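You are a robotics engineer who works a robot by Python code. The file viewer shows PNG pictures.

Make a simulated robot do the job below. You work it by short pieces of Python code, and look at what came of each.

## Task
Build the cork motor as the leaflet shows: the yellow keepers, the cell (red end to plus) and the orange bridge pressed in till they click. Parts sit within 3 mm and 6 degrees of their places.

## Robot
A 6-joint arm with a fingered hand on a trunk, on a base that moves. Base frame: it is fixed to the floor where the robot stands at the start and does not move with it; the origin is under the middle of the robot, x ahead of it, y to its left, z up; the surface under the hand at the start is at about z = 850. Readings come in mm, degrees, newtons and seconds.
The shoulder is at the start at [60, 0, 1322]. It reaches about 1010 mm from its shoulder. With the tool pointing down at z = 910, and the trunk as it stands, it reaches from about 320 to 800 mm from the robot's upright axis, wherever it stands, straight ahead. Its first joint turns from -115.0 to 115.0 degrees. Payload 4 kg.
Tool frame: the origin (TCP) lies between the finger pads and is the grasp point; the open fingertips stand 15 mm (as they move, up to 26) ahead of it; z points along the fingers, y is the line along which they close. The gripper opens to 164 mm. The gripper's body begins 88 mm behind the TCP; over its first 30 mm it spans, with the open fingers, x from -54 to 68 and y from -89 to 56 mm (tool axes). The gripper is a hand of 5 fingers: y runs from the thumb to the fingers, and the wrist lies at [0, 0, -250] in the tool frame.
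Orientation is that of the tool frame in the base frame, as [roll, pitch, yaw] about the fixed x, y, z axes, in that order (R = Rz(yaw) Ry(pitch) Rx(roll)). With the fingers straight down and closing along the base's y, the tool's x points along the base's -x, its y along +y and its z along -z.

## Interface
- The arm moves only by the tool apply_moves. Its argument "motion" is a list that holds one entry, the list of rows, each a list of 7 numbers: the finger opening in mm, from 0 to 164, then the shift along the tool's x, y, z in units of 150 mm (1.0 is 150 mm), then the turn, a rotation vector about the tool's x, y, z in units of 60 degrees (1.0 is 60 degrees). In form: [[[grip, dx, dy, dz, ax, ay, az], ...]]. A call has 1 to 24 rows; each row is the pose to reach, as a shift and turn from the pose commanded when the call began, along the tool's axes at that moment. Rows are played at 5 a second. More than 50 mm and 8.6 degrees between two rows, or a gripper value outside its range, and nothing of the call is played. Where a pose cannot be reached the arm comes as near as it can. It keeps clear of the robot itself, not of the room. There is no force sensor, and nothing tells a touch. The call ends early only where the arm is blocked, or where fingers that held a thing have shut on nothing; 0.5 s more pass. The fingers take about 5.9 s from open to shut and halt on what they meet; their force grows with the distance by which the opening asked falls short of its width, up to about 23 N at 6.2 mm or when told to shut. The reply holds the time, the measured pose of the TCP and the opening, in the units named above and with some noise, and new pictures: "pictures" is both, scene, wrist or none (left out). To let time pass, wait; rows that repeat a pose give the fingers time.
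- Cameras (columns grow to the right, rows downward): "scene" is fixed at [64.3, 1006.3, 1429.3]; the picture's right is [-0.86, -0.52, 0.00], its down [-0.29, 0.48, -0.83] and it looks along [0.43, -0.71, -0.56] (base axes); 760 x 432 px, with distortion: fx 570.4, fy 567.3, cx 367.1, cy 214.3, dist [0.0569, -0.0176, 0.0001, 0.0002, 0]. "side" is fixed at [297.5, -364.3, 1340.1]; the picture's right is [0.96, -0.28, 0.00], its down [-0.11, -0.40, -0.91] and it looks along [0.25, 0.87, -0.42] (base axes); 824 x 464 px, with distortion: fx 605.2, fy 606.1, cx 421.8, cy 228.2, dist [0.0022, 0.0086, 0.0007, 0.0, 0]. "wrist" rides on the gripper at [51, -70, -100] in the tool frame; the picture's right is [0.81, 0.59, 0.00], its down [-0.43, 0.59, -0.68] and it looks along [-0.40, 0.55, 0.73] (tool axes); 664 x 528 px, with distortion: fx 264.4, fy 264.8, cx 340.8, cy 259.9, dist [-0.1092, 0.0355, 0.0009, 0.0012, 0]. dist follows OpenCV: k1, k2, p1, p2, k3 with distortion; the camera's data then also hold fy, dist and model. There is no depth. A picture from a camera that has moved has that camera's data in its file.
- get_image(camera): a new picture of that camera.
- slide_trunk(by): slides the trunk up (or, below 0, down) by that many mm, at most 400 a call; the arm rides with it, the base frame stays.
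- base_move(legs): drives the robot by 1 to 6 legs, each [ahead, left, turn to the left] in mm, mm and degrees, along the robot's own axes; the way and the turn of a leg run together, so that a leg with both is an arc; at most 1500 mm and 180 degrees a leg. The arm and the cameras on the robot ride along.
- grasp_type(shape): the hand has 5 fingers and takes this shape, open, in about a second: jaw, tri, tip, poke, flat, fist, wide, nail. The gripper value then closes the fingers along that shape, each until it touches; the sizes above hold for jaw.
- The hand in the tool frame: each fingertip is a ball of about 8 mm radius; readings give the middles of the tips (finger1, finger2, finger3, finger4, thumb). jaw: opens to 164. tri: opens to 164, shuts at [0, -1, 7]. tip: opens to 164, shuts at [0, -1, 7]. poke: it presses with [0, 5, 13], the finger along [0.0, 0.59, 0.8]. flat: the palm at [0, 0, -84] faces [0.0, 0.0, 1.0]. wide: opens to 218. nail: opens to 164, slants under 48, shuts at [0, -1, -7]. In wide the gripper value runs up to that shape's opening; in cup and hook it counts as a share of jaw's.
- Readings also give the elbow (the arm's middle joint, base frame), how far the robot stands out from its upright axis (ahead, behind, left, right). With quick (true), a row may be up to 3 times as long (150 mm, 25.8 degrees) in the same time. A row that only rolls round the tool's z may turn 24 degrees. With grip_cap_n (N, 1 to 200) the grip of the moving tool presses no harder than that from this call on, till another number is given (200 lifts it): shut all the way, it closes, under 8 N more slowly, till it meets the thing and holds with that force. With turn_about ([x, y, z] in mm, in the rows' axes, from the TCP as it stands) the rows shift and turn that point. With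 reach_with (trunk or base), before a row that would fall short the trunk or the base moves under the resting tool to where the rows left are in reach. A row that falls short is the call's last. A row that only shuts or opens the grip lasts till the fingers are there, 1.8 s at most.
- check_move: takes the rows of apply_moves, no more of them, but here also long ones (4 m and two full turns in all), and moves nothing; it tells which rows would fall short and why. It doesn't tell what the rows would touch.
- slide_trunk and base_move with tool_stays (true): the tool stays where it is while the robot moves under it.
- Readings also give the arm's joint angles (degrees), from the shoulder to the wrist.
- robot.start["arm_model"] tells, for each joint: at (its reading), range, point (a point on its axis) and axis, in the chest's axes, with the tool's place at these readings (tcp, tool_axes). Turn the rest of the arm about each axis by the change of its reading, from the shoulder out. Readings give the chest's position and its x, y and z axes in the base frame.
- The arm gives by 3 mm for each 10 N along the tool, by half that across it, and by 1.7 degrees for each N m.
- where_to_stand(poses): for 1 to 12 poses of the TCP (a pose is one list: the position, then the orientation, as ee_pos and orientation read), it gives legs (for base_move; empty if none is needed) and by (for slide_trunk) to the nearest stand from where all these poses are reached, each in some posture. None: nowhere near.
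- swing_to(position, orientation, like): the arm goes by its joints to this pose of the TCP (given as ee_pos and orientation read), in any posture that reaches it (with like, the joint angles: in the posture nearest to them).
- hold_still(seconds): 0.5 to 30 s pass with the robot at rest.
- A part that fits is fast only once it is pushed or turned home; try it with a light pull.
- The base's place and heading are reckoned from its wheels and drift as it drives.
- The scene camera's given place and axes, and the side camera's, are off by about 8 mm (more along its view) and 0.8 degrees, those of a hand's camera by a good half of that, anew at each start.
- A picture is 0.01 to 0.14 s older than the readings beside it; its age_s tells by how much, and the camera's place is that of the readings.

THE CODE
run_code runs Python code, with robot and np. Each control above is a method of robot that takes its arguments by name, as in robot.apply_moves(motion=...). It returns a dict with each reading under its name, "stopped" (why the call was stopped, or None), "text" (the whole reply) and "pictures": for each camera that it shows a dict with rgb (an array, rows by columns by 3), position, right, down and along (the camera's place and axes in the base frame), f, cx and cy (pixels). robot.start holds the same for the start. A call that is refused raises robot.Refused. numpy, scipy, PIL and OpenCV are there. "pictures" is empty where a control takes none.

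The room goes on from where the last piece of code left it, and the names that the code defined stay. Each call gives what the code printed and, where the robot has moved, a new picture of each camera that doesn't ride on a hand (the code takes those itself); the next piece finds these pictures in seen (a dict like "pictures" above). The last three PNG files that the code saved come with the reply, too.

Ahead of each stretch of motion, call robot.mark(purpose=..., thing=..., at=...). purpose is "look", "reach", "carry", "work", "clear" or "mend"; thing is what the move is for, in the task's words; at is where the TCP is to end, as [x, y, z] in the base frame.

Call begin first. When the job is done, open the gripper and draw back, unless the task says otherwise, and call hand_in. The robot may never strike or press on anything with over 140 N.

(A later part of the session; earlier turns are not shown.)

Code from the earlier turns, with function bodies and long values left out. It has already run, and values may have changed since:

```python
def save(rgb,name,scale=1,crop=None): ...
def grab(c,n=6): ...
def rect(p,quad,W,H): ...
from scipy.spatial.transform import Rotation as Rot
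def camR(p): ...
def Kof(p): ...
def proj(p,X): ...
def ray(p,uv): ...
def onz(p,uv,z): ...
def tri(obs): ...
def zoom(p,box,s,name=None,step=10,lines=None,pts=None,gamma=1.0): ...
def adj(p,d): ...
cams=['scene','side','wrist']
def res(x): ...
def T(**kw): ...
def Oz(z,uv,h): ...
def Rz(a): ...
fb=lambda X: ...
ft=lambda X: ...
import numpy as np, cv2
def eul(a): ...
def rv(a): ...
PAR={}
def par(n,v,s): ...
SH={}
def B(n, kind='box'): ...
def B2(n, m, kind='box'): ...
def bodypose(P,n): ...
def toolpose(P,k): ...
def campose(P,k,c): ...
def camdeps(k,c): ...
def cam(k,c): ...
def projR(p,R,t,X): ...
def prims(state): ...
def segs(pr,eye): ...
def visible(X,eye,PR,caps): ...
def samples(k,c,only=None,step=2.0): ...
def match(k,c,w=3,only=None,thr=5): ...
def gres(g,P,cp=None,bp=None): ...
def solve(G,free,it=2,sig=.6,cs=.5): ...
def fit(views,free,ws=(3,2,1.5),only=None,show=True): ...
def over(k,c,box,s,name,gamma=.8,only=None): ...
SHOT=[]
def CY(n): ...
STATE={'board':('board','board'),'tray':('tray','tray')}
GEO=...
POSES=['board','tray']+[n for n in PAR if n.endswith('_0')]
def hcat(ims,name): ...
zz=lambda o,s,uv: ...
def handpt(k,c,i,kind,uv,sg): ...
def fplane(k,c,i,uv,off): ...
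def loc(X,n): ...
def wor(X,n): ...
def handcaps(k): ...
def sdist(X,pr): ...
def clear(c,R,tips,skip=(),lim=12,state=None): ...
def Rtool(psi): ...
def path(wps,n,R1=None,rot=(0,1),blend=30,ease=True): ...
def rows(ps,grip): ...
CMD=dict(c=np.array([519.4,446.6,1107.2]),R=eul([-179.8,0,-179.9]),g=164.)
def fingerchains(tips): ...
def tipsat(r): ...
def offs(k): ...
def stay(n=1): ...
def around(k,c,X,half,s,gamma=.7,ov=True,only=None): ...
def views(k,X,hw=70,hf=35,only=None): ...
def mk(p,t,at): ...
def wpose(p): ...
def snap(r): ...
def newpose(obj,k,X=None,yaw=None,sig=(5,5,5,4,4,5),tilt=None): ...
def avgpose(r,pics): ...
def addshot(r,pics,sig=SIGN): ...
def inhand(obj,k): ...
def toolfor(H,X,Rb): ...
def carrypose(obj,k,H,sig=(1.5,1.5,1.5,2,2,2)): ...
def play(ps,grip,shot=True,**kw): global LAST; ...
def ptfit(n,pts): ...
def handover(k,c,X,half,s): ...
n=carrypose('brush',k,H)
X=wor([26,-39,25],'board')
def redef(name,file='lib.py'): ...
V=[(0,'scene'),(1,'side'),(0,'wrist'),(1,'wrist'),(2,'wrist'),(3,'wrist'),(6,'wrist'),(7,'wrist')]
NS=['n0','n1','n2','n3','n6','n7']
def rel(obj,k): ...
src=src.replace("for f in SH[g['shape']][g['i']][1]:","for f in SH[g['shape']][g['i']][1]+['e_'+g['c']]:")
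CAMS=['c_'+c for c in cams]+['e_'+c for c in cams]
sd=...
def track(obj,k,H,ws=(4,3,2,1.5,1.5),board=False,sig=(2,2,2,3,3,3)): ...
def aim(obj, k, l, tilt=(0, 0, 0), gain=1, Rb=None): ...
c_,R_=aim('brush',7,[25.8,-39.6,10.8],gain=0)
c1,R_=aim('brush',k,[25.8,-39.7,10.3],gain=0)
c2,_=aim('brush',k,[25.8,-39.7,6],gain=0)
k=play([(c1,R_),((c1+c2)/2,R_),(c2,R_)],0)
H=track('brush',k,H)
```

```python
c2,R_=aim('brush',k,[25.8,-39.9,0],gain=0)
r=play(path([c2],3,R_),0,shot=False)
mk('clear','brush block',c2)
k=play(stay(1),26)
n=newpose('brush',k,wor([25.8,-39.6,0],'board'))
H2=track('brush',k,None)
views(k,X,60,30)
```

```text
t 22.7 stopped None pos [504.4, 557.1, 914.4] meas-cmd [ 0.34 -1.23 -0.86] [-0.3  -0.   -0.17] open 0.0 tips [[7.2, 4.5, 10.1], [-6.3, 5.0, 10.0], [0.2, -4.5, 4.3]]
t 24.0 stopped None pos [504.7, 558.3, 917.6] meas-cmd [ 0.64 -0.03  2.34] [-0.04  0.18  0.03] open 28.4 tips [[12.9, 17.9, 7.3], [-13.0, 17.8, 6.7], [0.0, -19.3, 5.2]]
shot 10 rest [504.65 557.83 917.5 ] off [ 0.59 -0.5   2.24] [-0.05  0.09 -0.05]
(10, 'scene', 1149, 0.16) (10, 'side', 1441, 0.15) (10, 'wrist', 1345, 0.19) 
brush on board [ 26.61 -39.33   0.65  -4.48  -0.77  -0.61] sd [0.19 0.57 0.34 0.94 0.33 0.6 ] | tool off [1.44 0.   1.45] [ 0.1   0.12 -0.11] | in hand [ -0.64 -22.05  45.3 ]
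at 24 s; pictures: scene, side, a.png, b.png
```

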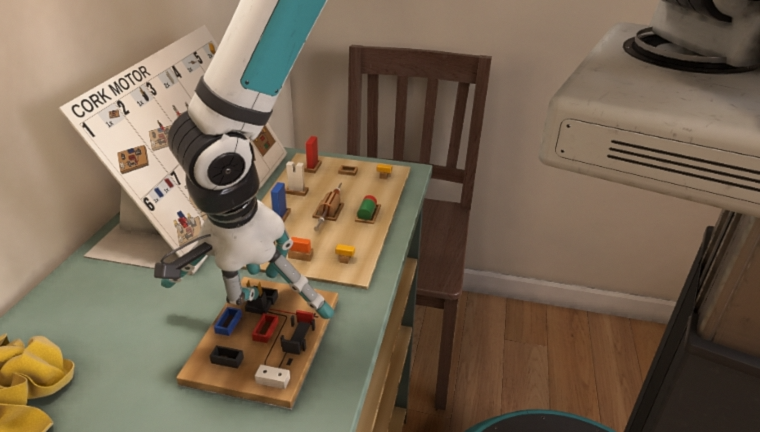

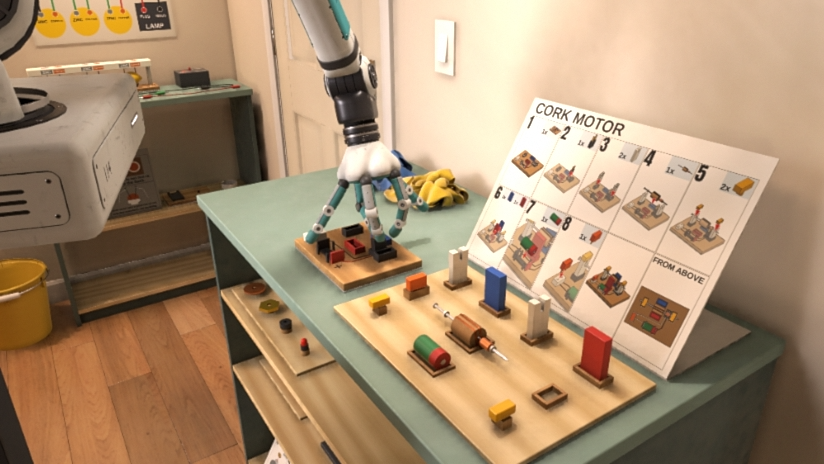

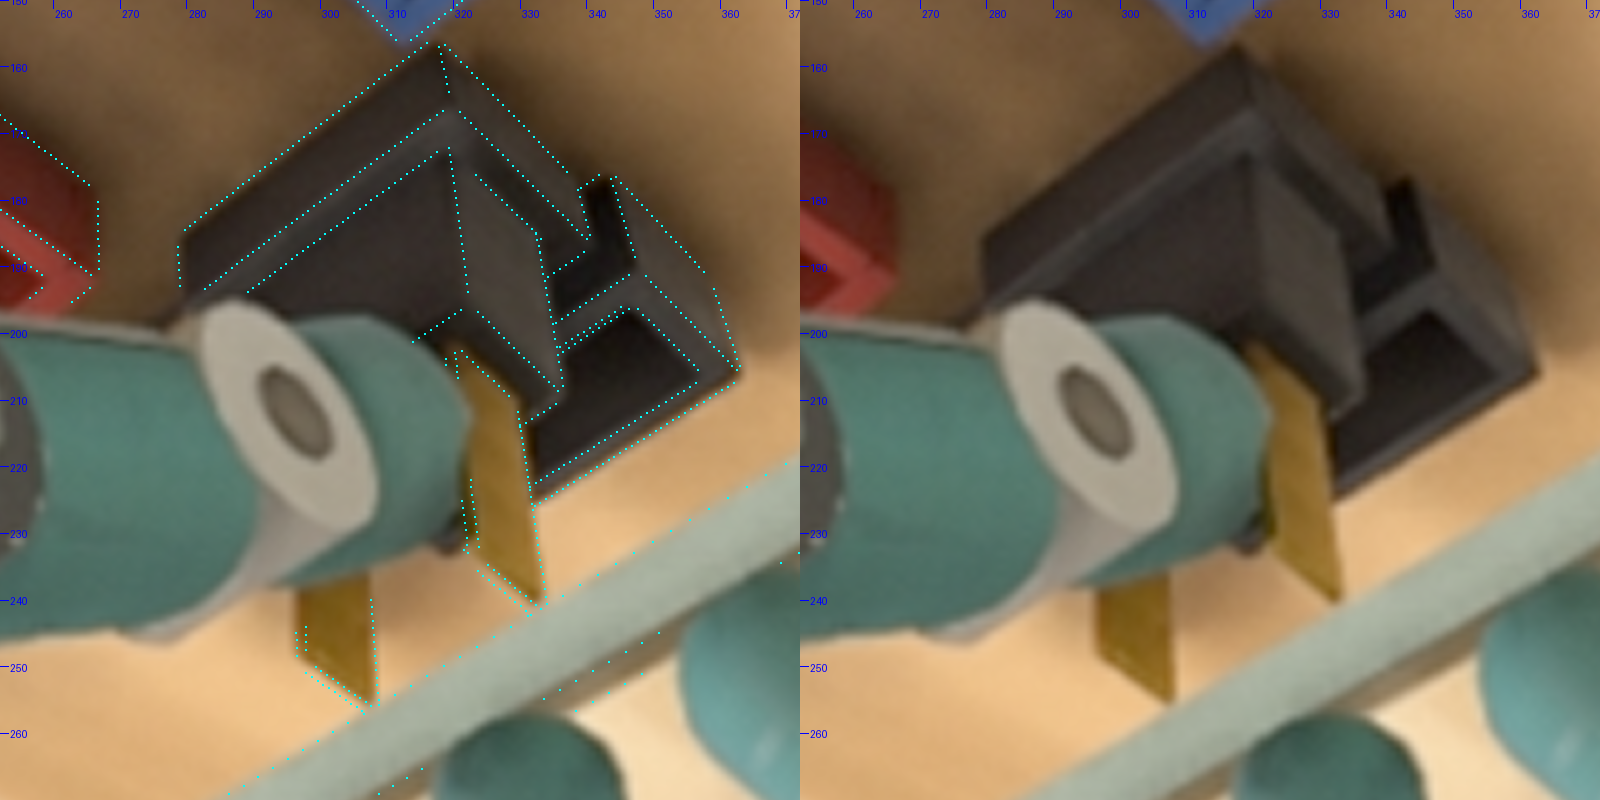

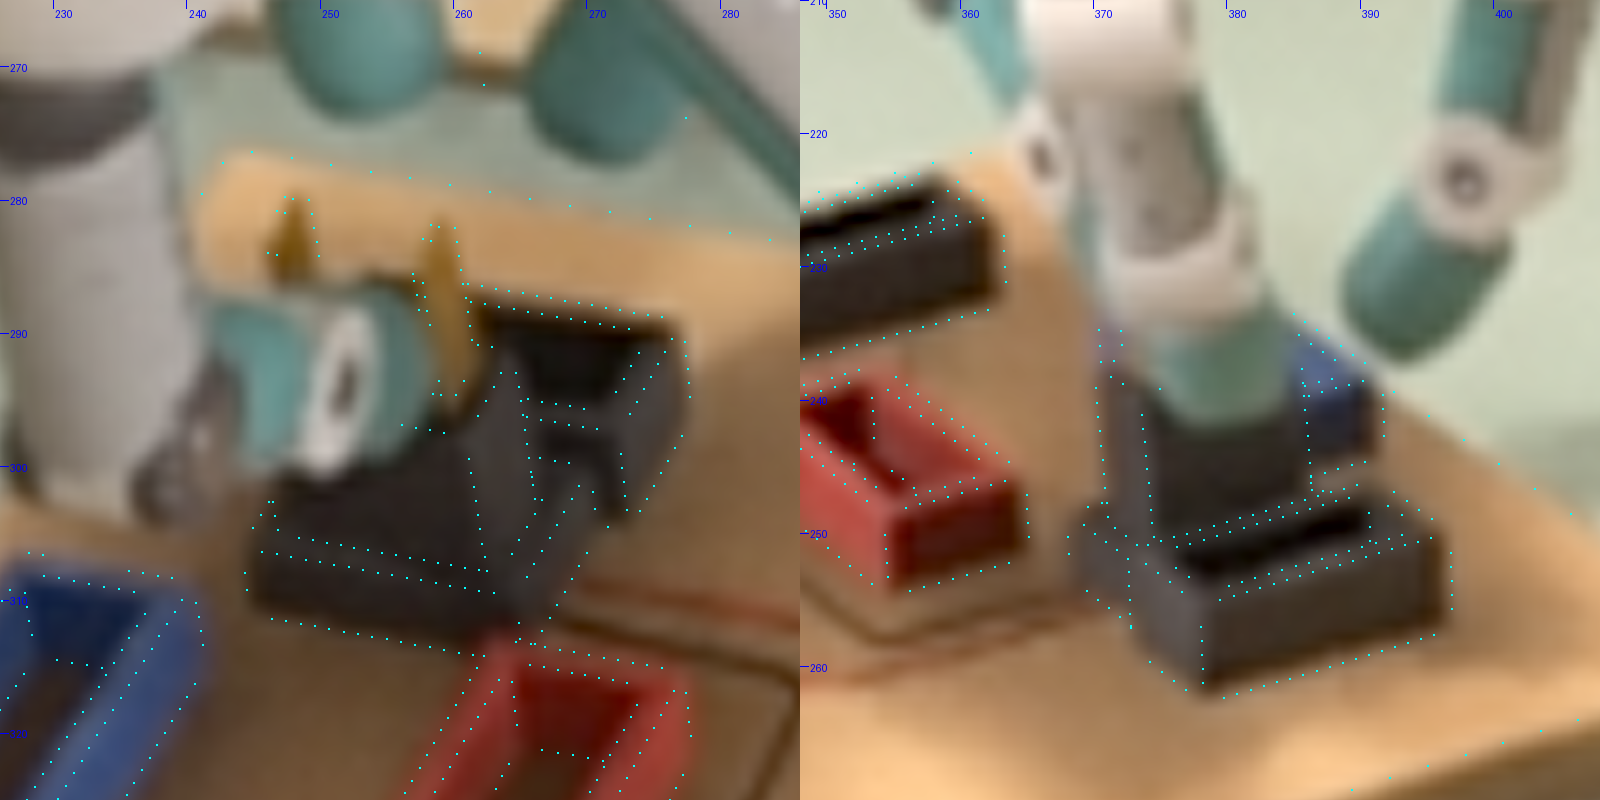

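```python
def tipsb(k):
    R,c=toolpose(PAR,k); return loc(np.array(SHOT[k]['tips'])@R.T+c,STATE['board'][1])
print(tipsb(k))
Rb=bodypose(PAR,'board')[0]
c1=CMD['c']+Rb@[-.5,8,3]
mk('clear','brush block',c1)
k=play(path([c1],4),26)
n=newpose('brush',k,wor([25.8,-39.6,0],'board'),tilt=(0,0))
H2=track('brush',k,None); print(tipsb(k))
views(k,X,60,30)
```

```text
[[139.66  -8.74  52.02]
 [ 39.16 -66.39  48.96]
 [ 13.26 -66.05  49.01]
 [-85.09  -9.61  47.22]
 [ 26.52 -30.18  39.8 ]]
t 25.9 stopped None pos [500.9, 565.2, 916.4] meas-cmd [-0.38 -0.65 -1.86] [-0.11  0.05  0.03] open 25.4 tips [[13.1, 17.3, 7.2], [-12.9, 17.2, 6.6], [0.3, -21.3, 6.8]]
shot 11 rest [501.34 565.29 917.46] off [ 0.06 -0.56 -0.8 ] [-0.14  0.05 -0.01]
(11, 'scene', 1143, 0.16) (11, 'side', 1461, 0.15) (11, 'wrist', 1381, 0.2) 
brush on board [ 26.36 -38.53   0.11   1.39  -0.38  -0.47] sd [0.16 0.58 0.28 0.89 0.26 0.51] | tool off [-0.26  0.   -1.52] [-0.06  0.06 -0.14] | in hand [  1.23 -15.04  48.1 ] 
[[137.56  -0.32  51.96]
 [ 37.23 -57.31  48.98]
 [ 11.23 -56.96  49.02]
 [-87.19  -1.07  47.13]
 [ 24.76 -20.29  37.67]]
at 26 s; pictures: scene, side, a.png, b.png
```

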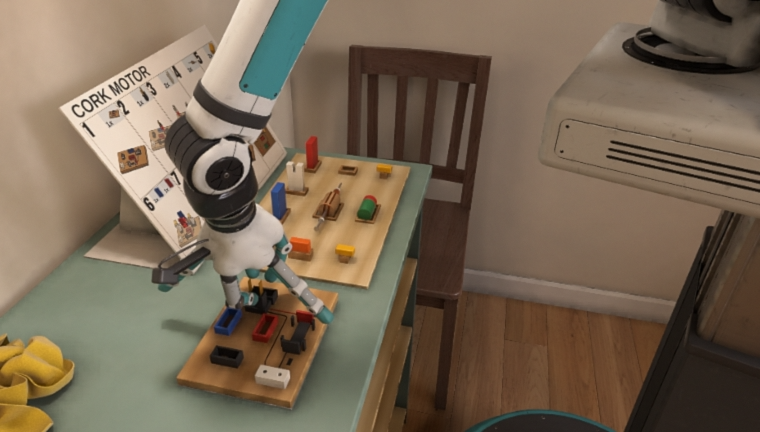

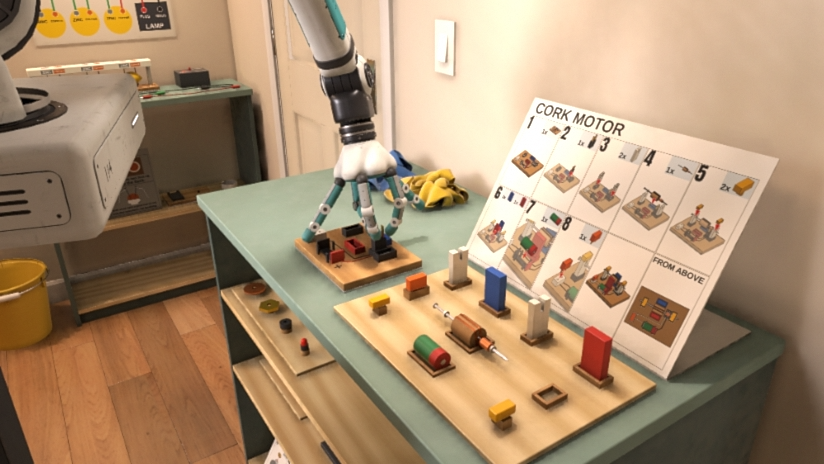

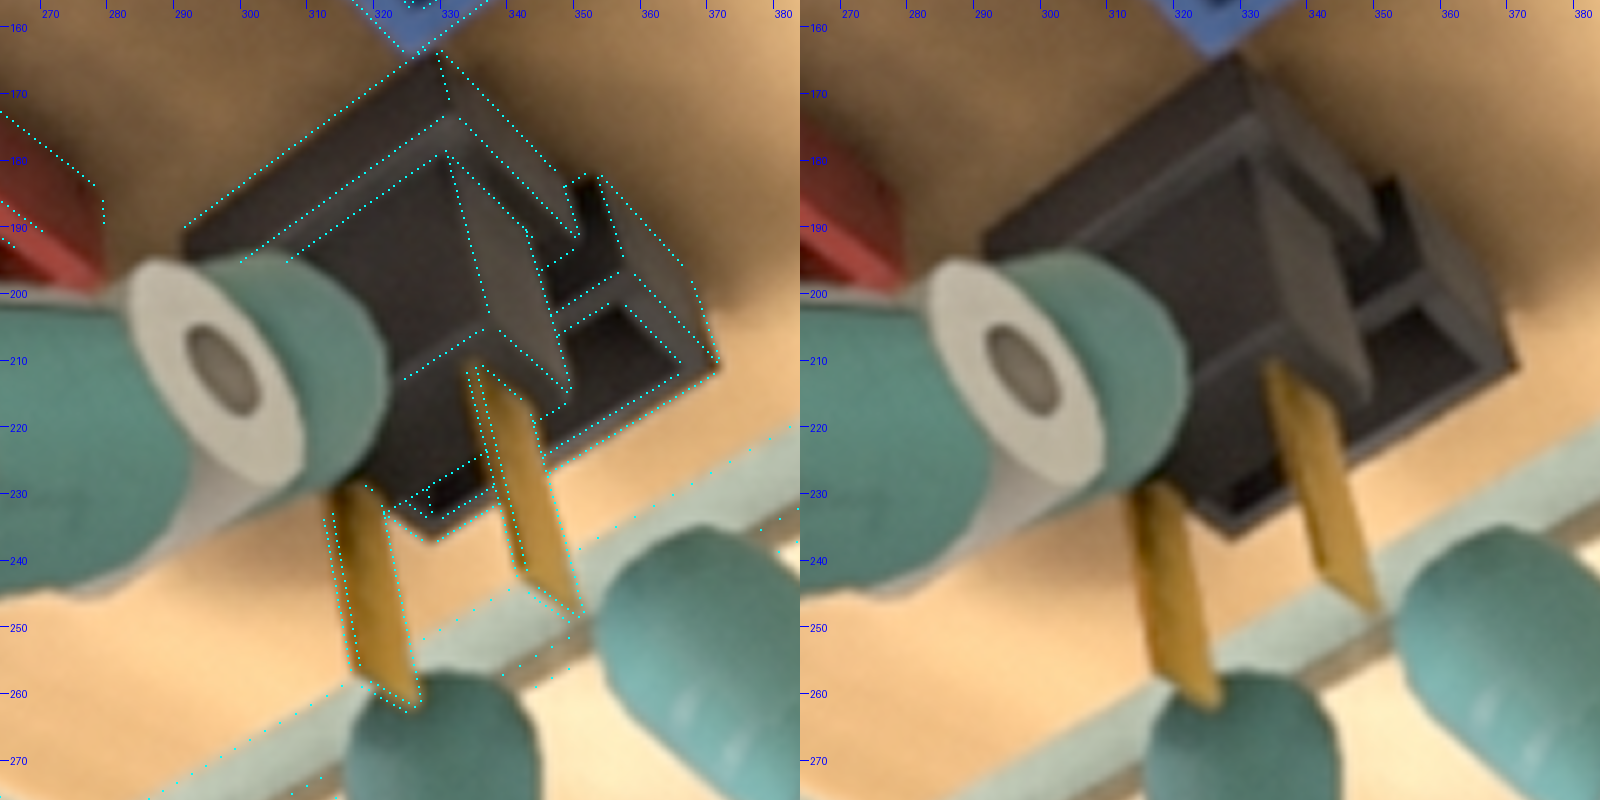

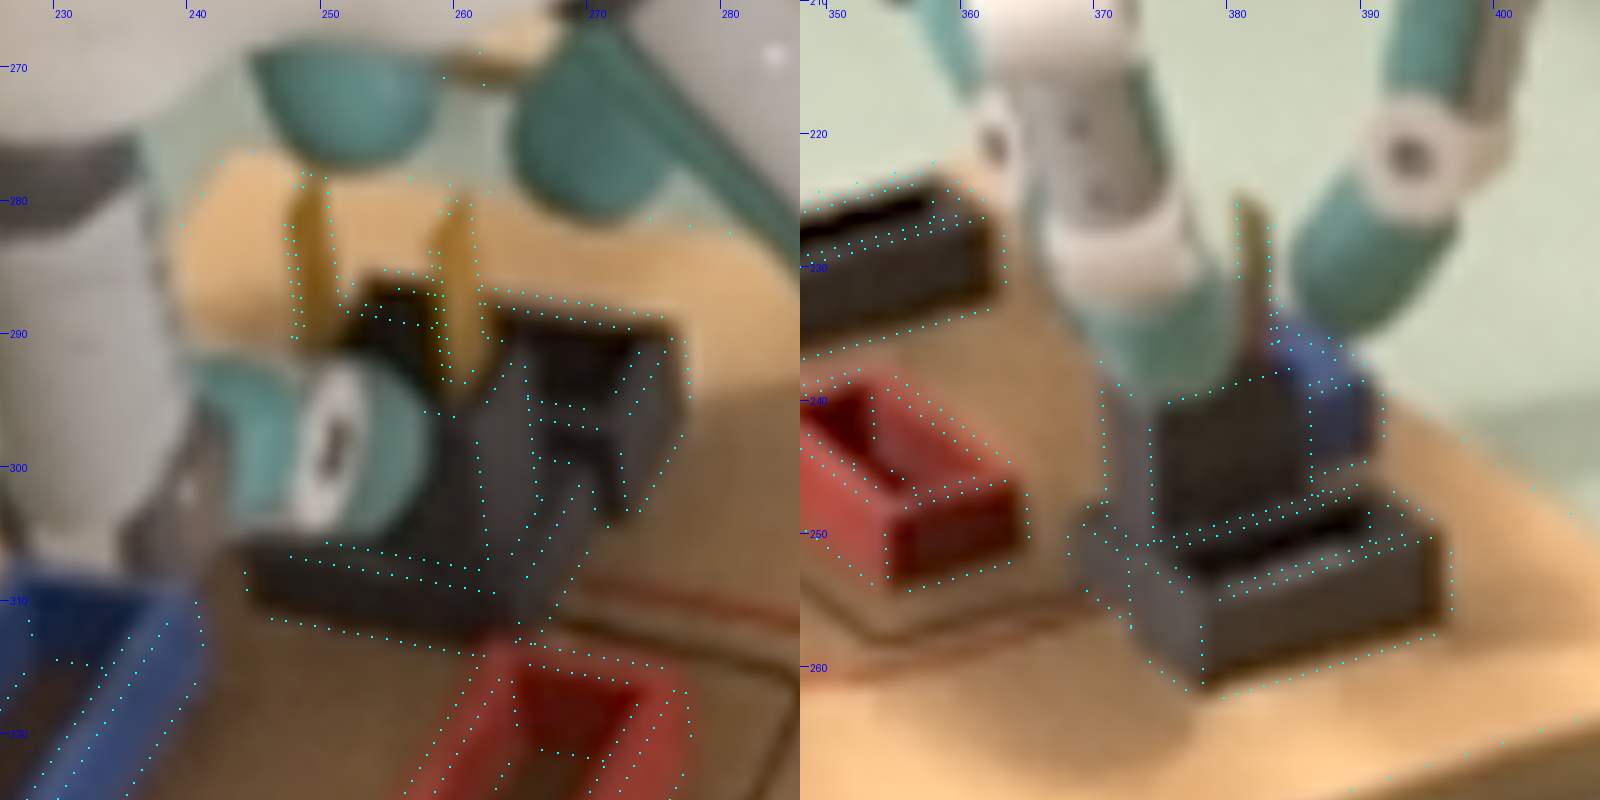

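```python
def opose(o): return bodypose(PAR,STATE[o][1])
def grasp(o,pt,Rl,off=(0,-1.8,6.5)):
    R,t=opose(o); R0=Rz(PAR[STATE[o][1]][5]); Rg=R0@Rl; return t+R@np.array(pt,float)-Rg@np.array(off),Rg
def steps(ps):
    rw=np.array(rows(ps,0)); d=np.diff(np.vstack([np.zeros(7),rw]),axis=0); return round(np.linalg.norm(d[:,1:4],axis=1).max()*150,1),round(np.linalg.norm(d[:,4:],axis=1).max()*60,1)
def pclear(ps,tips,skip=(),lim=8,held=None):
    out={}; full=[(CMD['c'],CMD['R'])]+list(ps)
    for i in range(len(ps)):
        for s in(.33,.67,1):
            x=full[i][0]*(1-s)+full[i+1][0]*s; R=full[i][1]@Rot.from_rotvec(Rot.from_matrix(full[i][1].T@full[i+1][1]).as_rotvec()*s).as_matrix()
            L=clear(x,R,tips,skip,lim)
            if held:
                o,Hh=held; pts=[]
                for kind,deps,fn in SH[STATE[o][0]]:
                    c,h,w=fn(PAR); g=np.linspace(-1,1,5); pts.append(np.array(c)+np.array(np.meshgrid(g,np.linspace(-1,1,15),g)).reshape(3,-1).T*np.array(h)*([.75,1,.75] if kind=='cyl' else 1))
                Xo=(np.vstack(pts)@Hh[0].T+Hh[1])@R.T+x
                for pr in prims(STATE):
                    if pr['obj']!=o and not(pr['obj']=='tray' and i<3):
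                        d=sdist(Xo,pr).min()
                        if d<lim: L.append(((o,pr['obj'],pr['i']),round(float(d),1)))
            for key,d in L:
                if d<out.get(key,(99,))[0]: out[key]=(d,i)
    return sorted(out.items(),key=lambda t:t[1])
RLp=rv([0,-6,0])@Rtool(180)
tg,Rg=grasp('p2',[0,0,54.5],RLp); print(tg,clear(tg,Rg,tipsat(21)))
ps=path([CMD['c']+[0,0,55],tg+[0,0,55],tg+[0,0,22]],14,Rg,rot=(.25,.85),blend=[25,25]); print(steps(ps),pclear(ps,tipsat(21)))
```

```text
[602.2  437.15 916.87] [((1, 'p2', 0), 4.9), ((2, 'p2', 0), 4.9), ((4, 'p2', 0), 5.3), ((4, 'p2', 1), 5.3), ((0, 'leaf'), 6.7), ((1, 'p2', 1), 8.1), ((2, 'p2', 1), 8.1)]
(np.float64(24.8), np.float64(2.5)) [((1, 'brush', 2), (5.0, 0)), ((2, 'brush', 1), (6.0, 0)), ((4, 'brush', 0), (7.5, 0)), ((4, 'brush', 1), (7.7, 0))]
at 26 s; pictures: none, as the robot has not moved
```

```python
def look(obj,k,extra=()):
    n=STATE[obj][1]
    fit([(k,'wrist')],['n%d'%k],ws=(4,3,2,1.5),show=False)
    sd=fit([(k,'wrist'),(0,'scene'),(1,'side')]+[v for v in V if v[1]=='wrist']+list(extra),['n%d'%k,n],ws=(2,1.5,1.5),show=False)
    o,oR=offs(k); print(obj,PAR[n],sd[n],'tool off',o,Rot.from_matrix(oR).as_rotvec(degrees=True),'n',PAR['n%d'%k]); return o,oR
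mk('reach','white post',tg)
k=play(ps,26)
o,oR=look('p2',k)
views(k,tg-[0,0,25],70,35)
over(k,'wrist',(0,0,664,400),2.4,'c.png')
```

```text
t 29.0 stopped None pos [601.8, 435.4, 937.8] meas-cmd [-0.4  -1.75 -1.07] [-0.15  0.16  0.03] open 25.4 tips [[13.1, 17.3, 7.2], [-12.9, 17.2, 6.6], [0.3, -21.3, 6.8]]
shot 12 rest [603.47 435.52 938.45] off [ 1.27 -1.62 -0.43] [-0.12  0.12  0.09]
p2 [602.35 439.37 855.87   0.15   0.24  17.73] [0.13 0.24 0.16 0.23 0.16 0.45] tool off [ 1.16 -1.27 -1.74] [ 0.01  0.18 -0.04] n [-0.11  0.35 -1.31  0.13  0.05 -0.13]
at 29 s; pictures: scene, side, a.png, b.png, c.png
```

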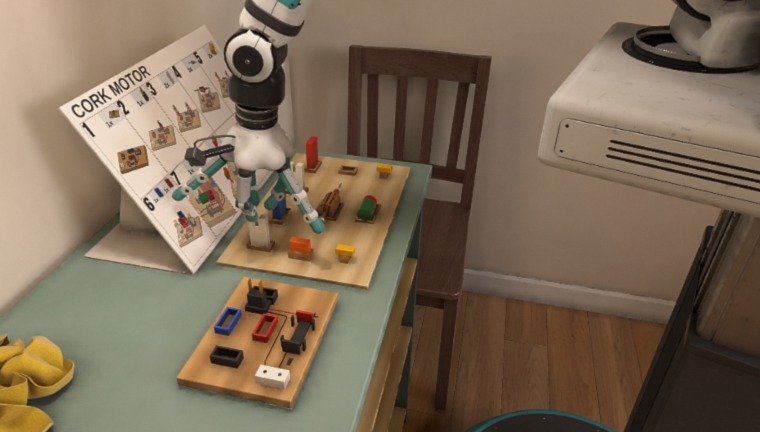

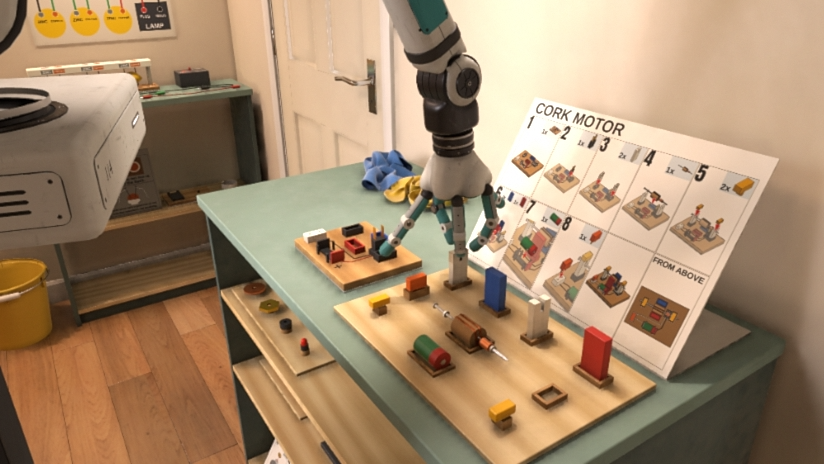

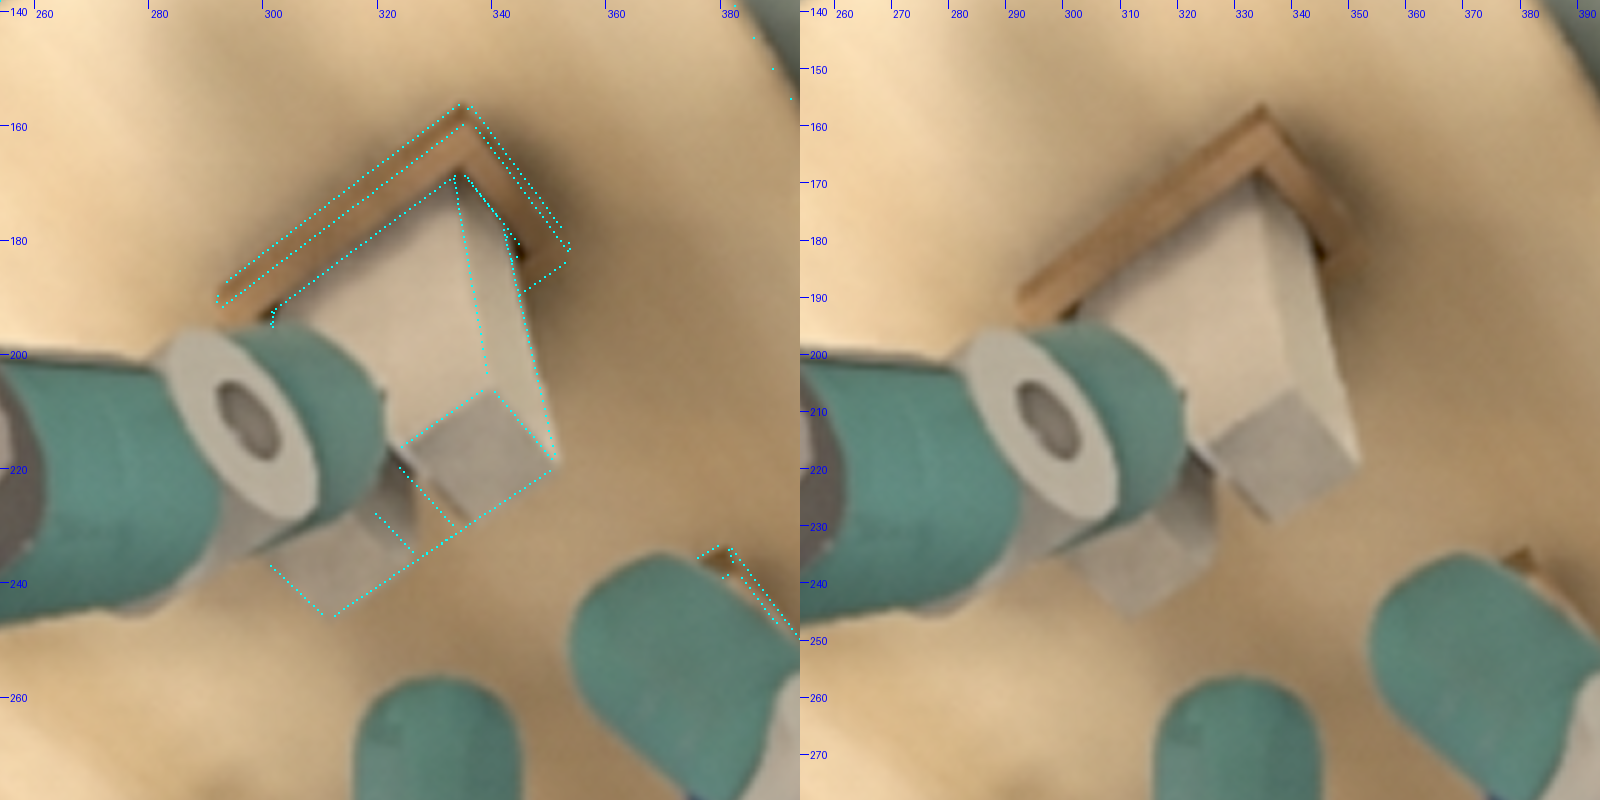

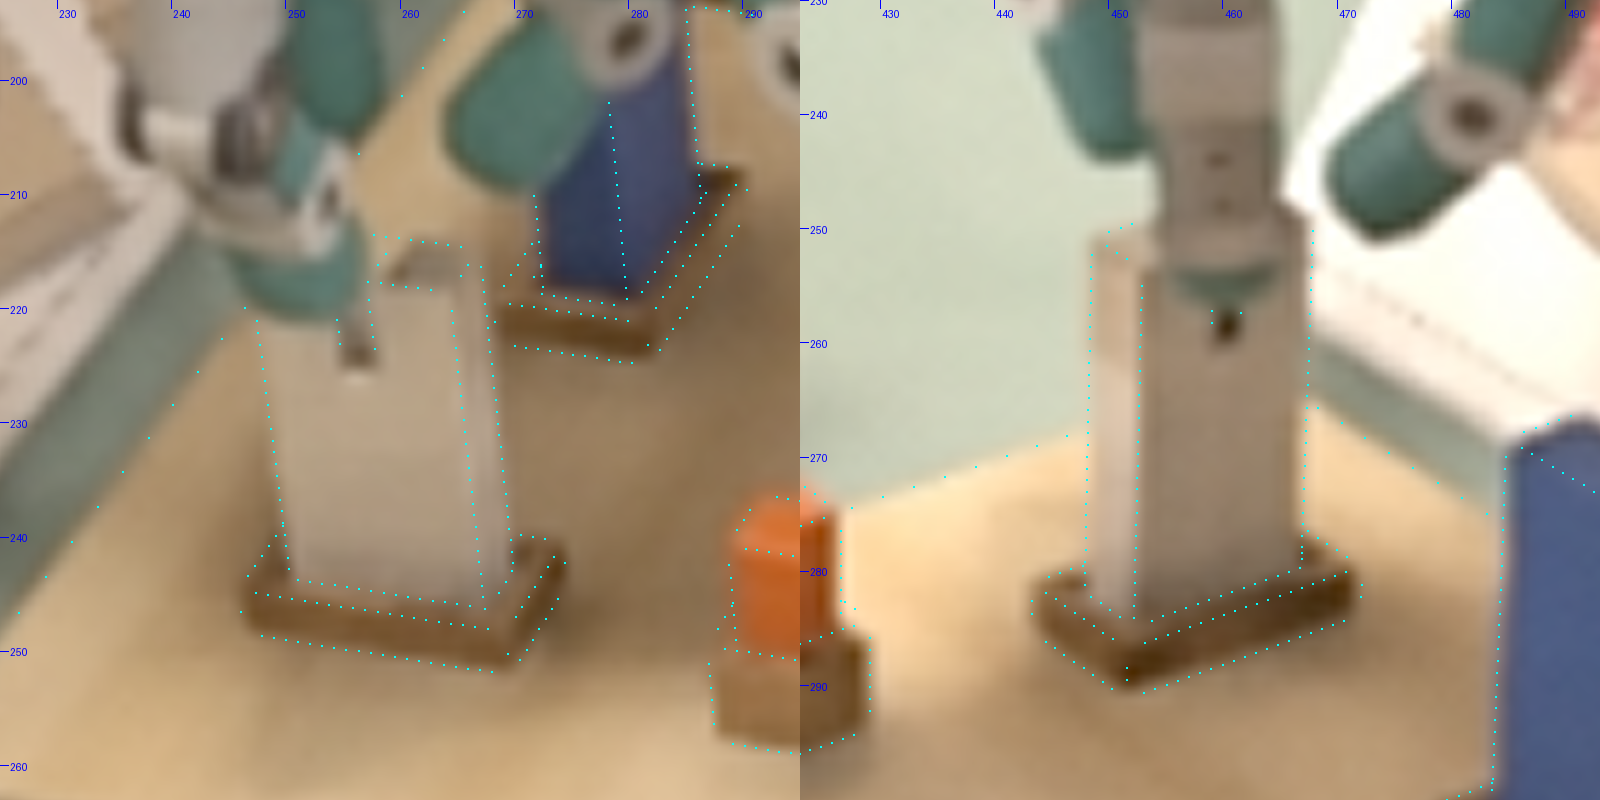

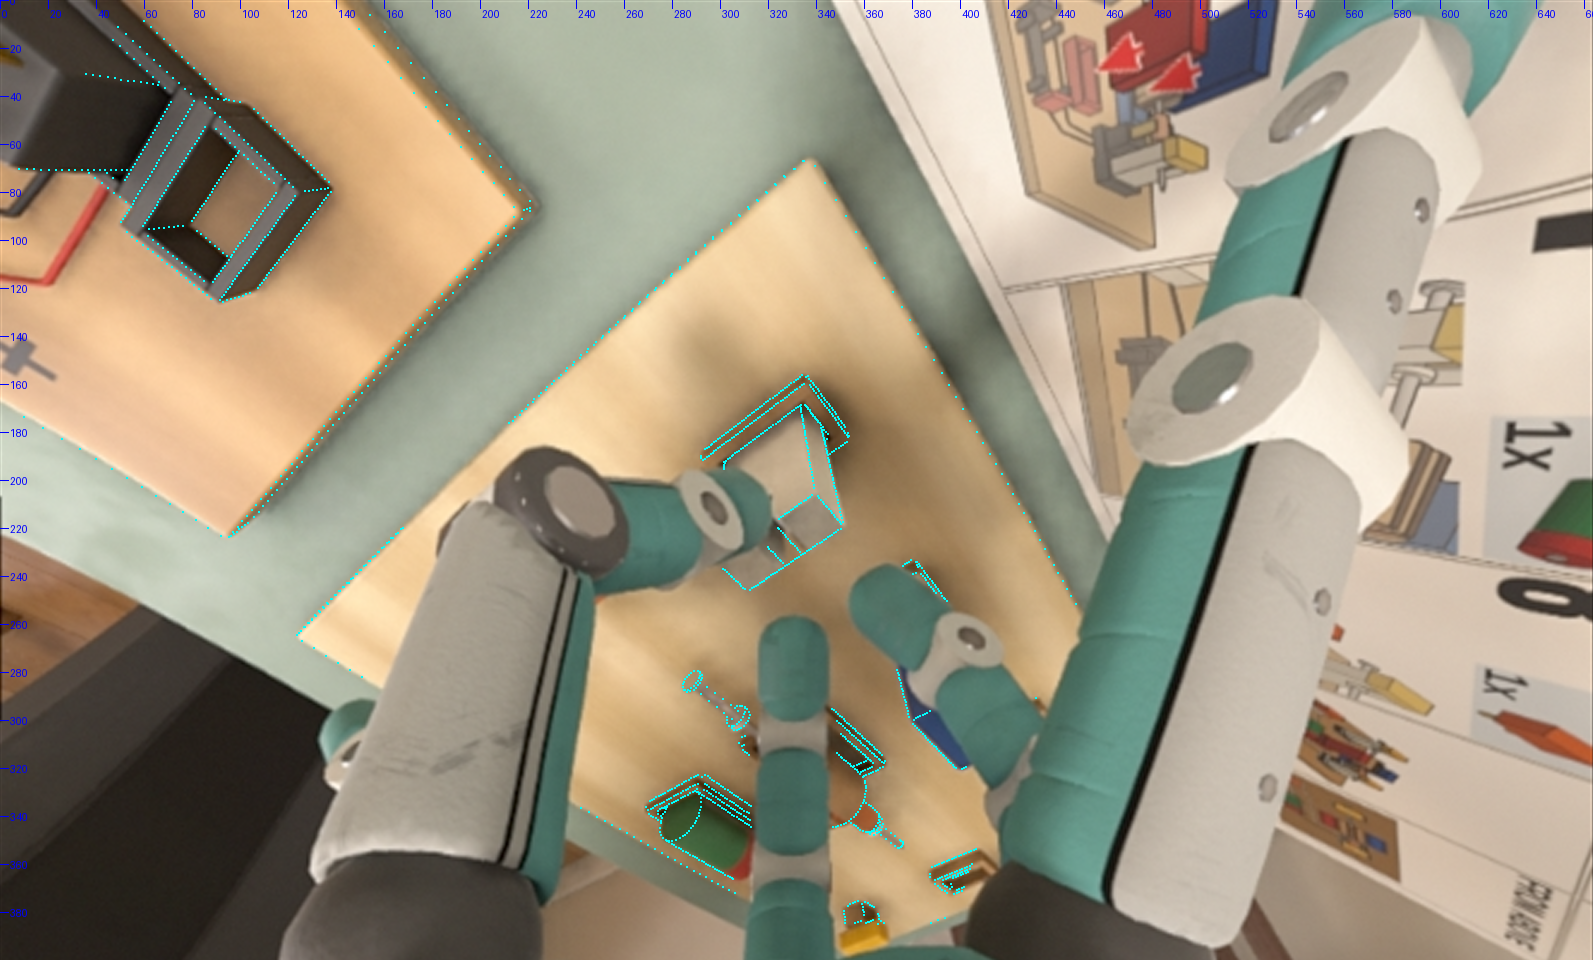

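```python
tg,Rg=grasp('p2',[0,0,54.5],RLp)
o=np.array([.5,-.7,-.3])
k=play(path([tg-o],4,Rg),23)
o,oR=look('p2',k); H=inhand('p2',k); print('tips in part',(np.array(SHOT[k]['tips'])[[1,2,4]]-H[1])@H[0])
tp=((np.array(SHOT[k]['tips'])[[1,2,4]]-H[1])@H[0])
if tp[:,2].mean()<56 and abs(tp[2,0])<1.8:
    k=play(stay(1),7,grip_cap_n=8)
    H=track('p2',k,None); print('tips in part',(np.array(SHOT[k]['tips'])[[1,2,4]]-H[1])@H[0],SHOT[k]['tips'][0])
views(k,tg-[0,0,25],70,35)
```

```text
t 30.2 stopped None pos [602.4, 436.3, 917.4] meas-cmd [ 0.42 -1.71  0.27] [-0.22  0.03  0.25] open 23.9 tips [[10.9, 15.6, 7.6], [-11.8, 15.7, 5.2], [-1.0, -20.5, 6.1]]
shot 13 rest [602.49 436.37 917.27] off [ 0.51 -1.64  0.14] [-0.13  0.09  0.18]
p2 [602.3  439.31 855.99   0.11   0.25  17.71] [0.12 0.24 0.15 0.23 0.16 0.38] tool off [ 1.  -1.2 -0.8] [-0.03  0.12  0.1 ] n [ 0.49  0.44 -0.94  0.1   0.03 -0.08]
tips in part [[ 11.35 -18.    53.99]
 [-11.48 -18.15  53.97]
 [ -0.72  18.07  54.11]]
t 31.5 stopped None pos [602.5, 436.3, 917.3] meas-cmd [ 0.52 -1.71  0.17] [-0.22  0.03  0.25] open 13.2 tips [[6.9, 10.9, 5.5], [-6.5, 10.0, 6.2], [-0.4, -12.6, 5.6]]
shot 14 rest [602.59 436.38 917.17] off [ 0.6  -1.63  0.04] [-0.13  0.08  0.17]
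(14, 'scene', 1261, 0.16) (14, 'side', 1446, 0.16) (14, 'wrist', 843, 0.31) 
p2 on board [  84.73 -189.66   -8.88   -0.14    0.48    0.49] sd [0.13 0.41 0.43 0.49 0.17 0.41] | tool off [ 1.06 -1.16 -0.95] [-0.05  0.14  0.1 ] | in hand [-6.03 -1.84 58.49] 
tips in part [[  7.17 -12.78  54.06]
 [ -6.08 -12.02  51.89]
 [ -0.34  10.64  53.21]] [103.0, -32.8, -1.6]
at 32 s; pictures: scene, side, a.png, b.png
```

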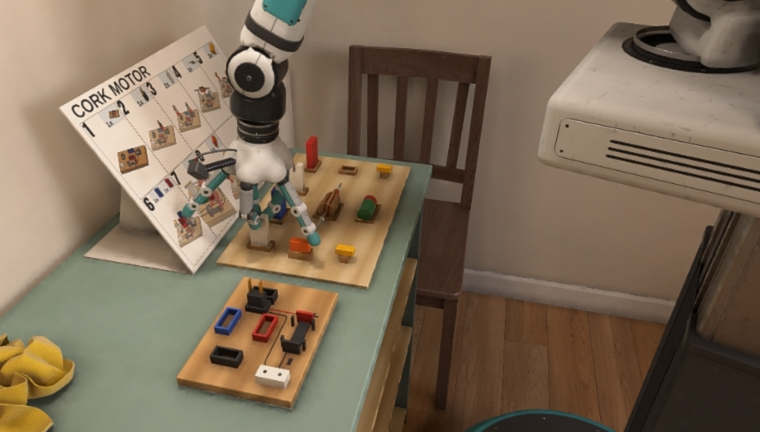

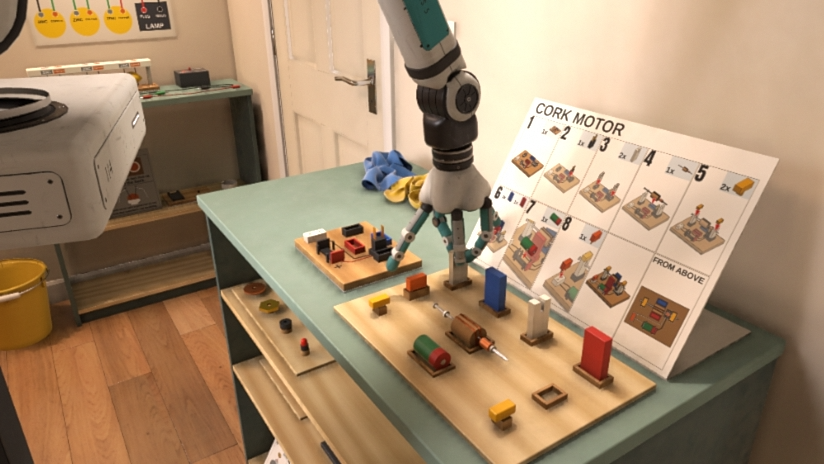

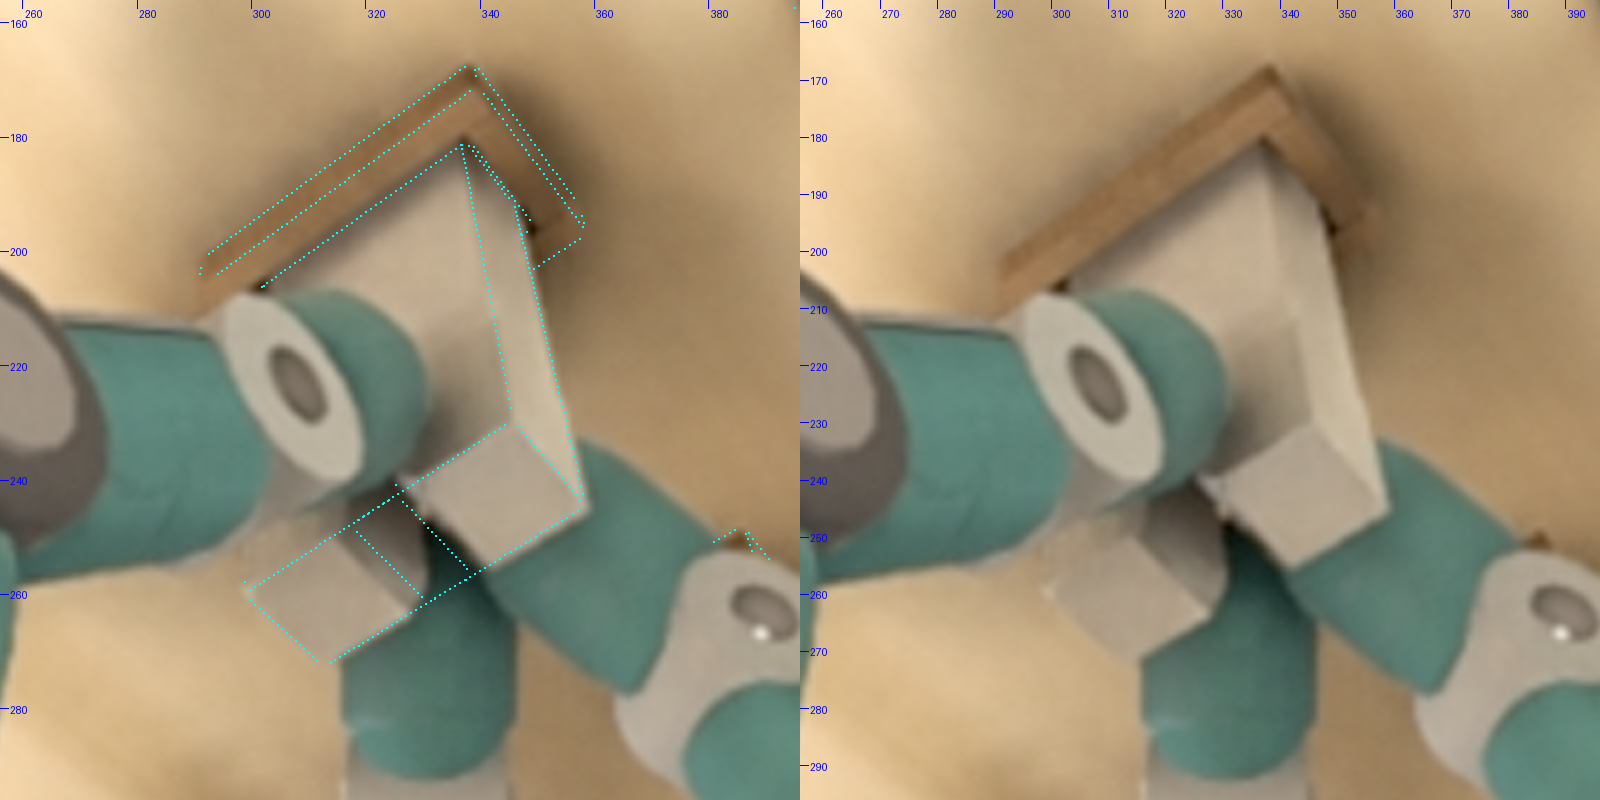

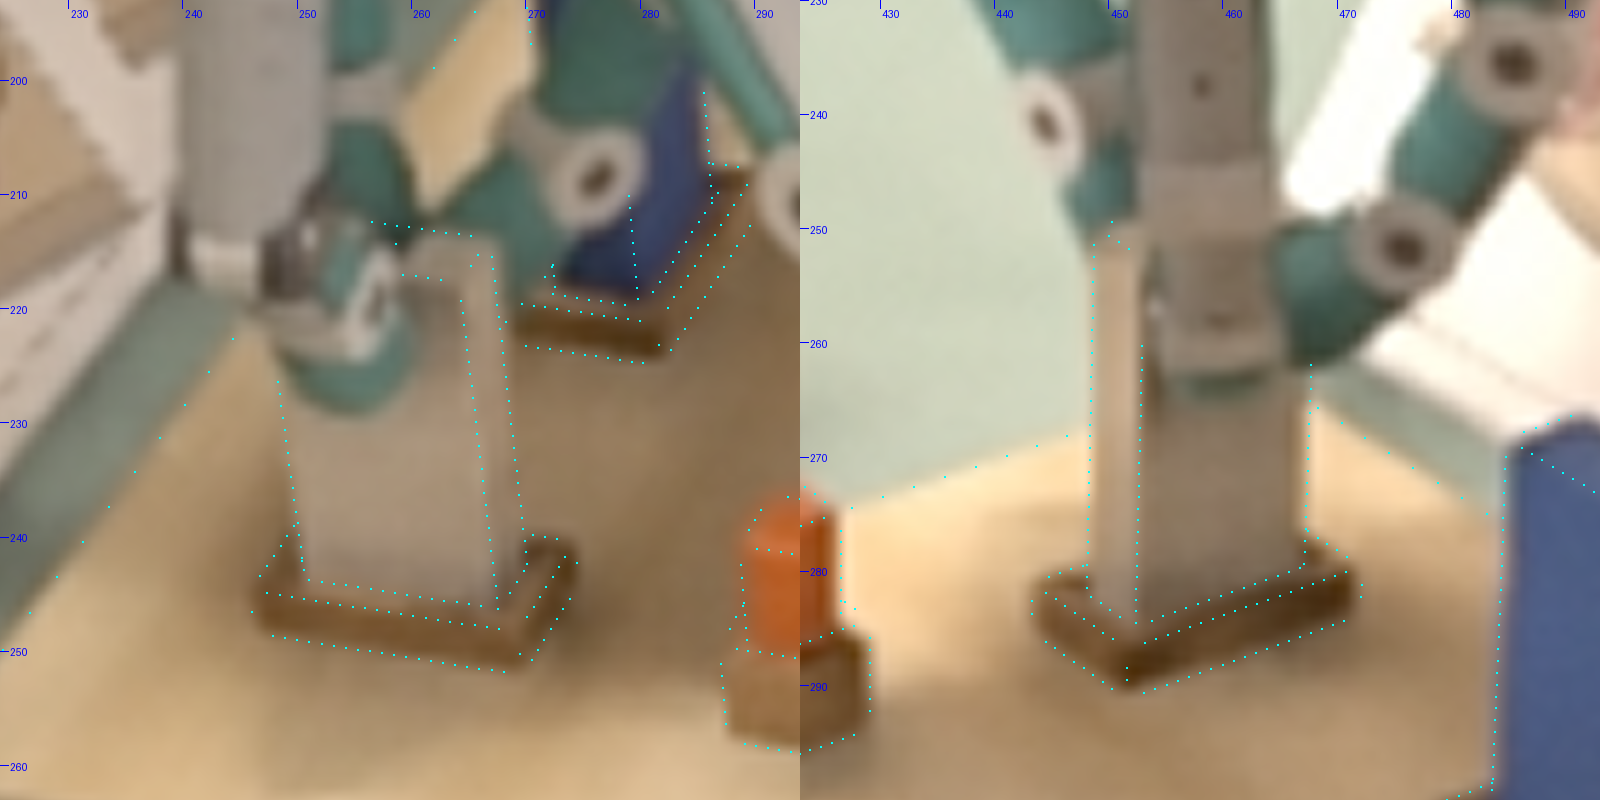

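```python
tg,Rg=toolfor(H,wor([25.8,-60.5,19.5],'board'),Rb)
ps=path([CMD['c']+[0,0,48],tg+[0,0,20],tg],13,Rg,rot=(.3,.8),blend=[28,16]); print(steps(ps),pclear(ps,SHOT[k]['tips'],['p2'],8,('p2',H)))
mk('carry','white post',tg-[0,0,19])
k=play(ps,7)
H=track('p2',k,H)
X=wor([26,-60,35],'board')
views(k,X,65,35)
```

```text
(np.float64(22.1), np.float64(0.1)) [(('p2', 'board', 2), (5.5, 12))]
t 34.6 stopped None pos [508.0, 541.9, 945.3] meas-cmd [-1.05 -1.45  0.74] [-0.09  0.21 -0.03] open 13.8 tips [[8.1, 10.2, 6.3], [-7.6, 10.5, 4.6], [-0.4, -12.6, 5.6]]
shot 15 rest [508.32 542.35 944.96] off [-0.73 -1.01  0.39] [ 0.02  0.13 -0.02]
(15, 'scene', 1101, 0.15) (15, 'side', 1411, 0.15) (15, 'wrist', 1354, 0.18) 
p2 on board [ 24.51 -62.51  19.25  -1.33   0.53  -1.05] sd [0.11 0.13 0.23 0.15 0.16 0.3 ] | tool off [-0.33 -1.16 -0.31] [ 0.23  0.16 -0.03] | in hand [-6.59 -0.58 58.37] [-1.7  -0.46  0.84]
at 35 s; pictures: scene, side, a.png, b.png
```

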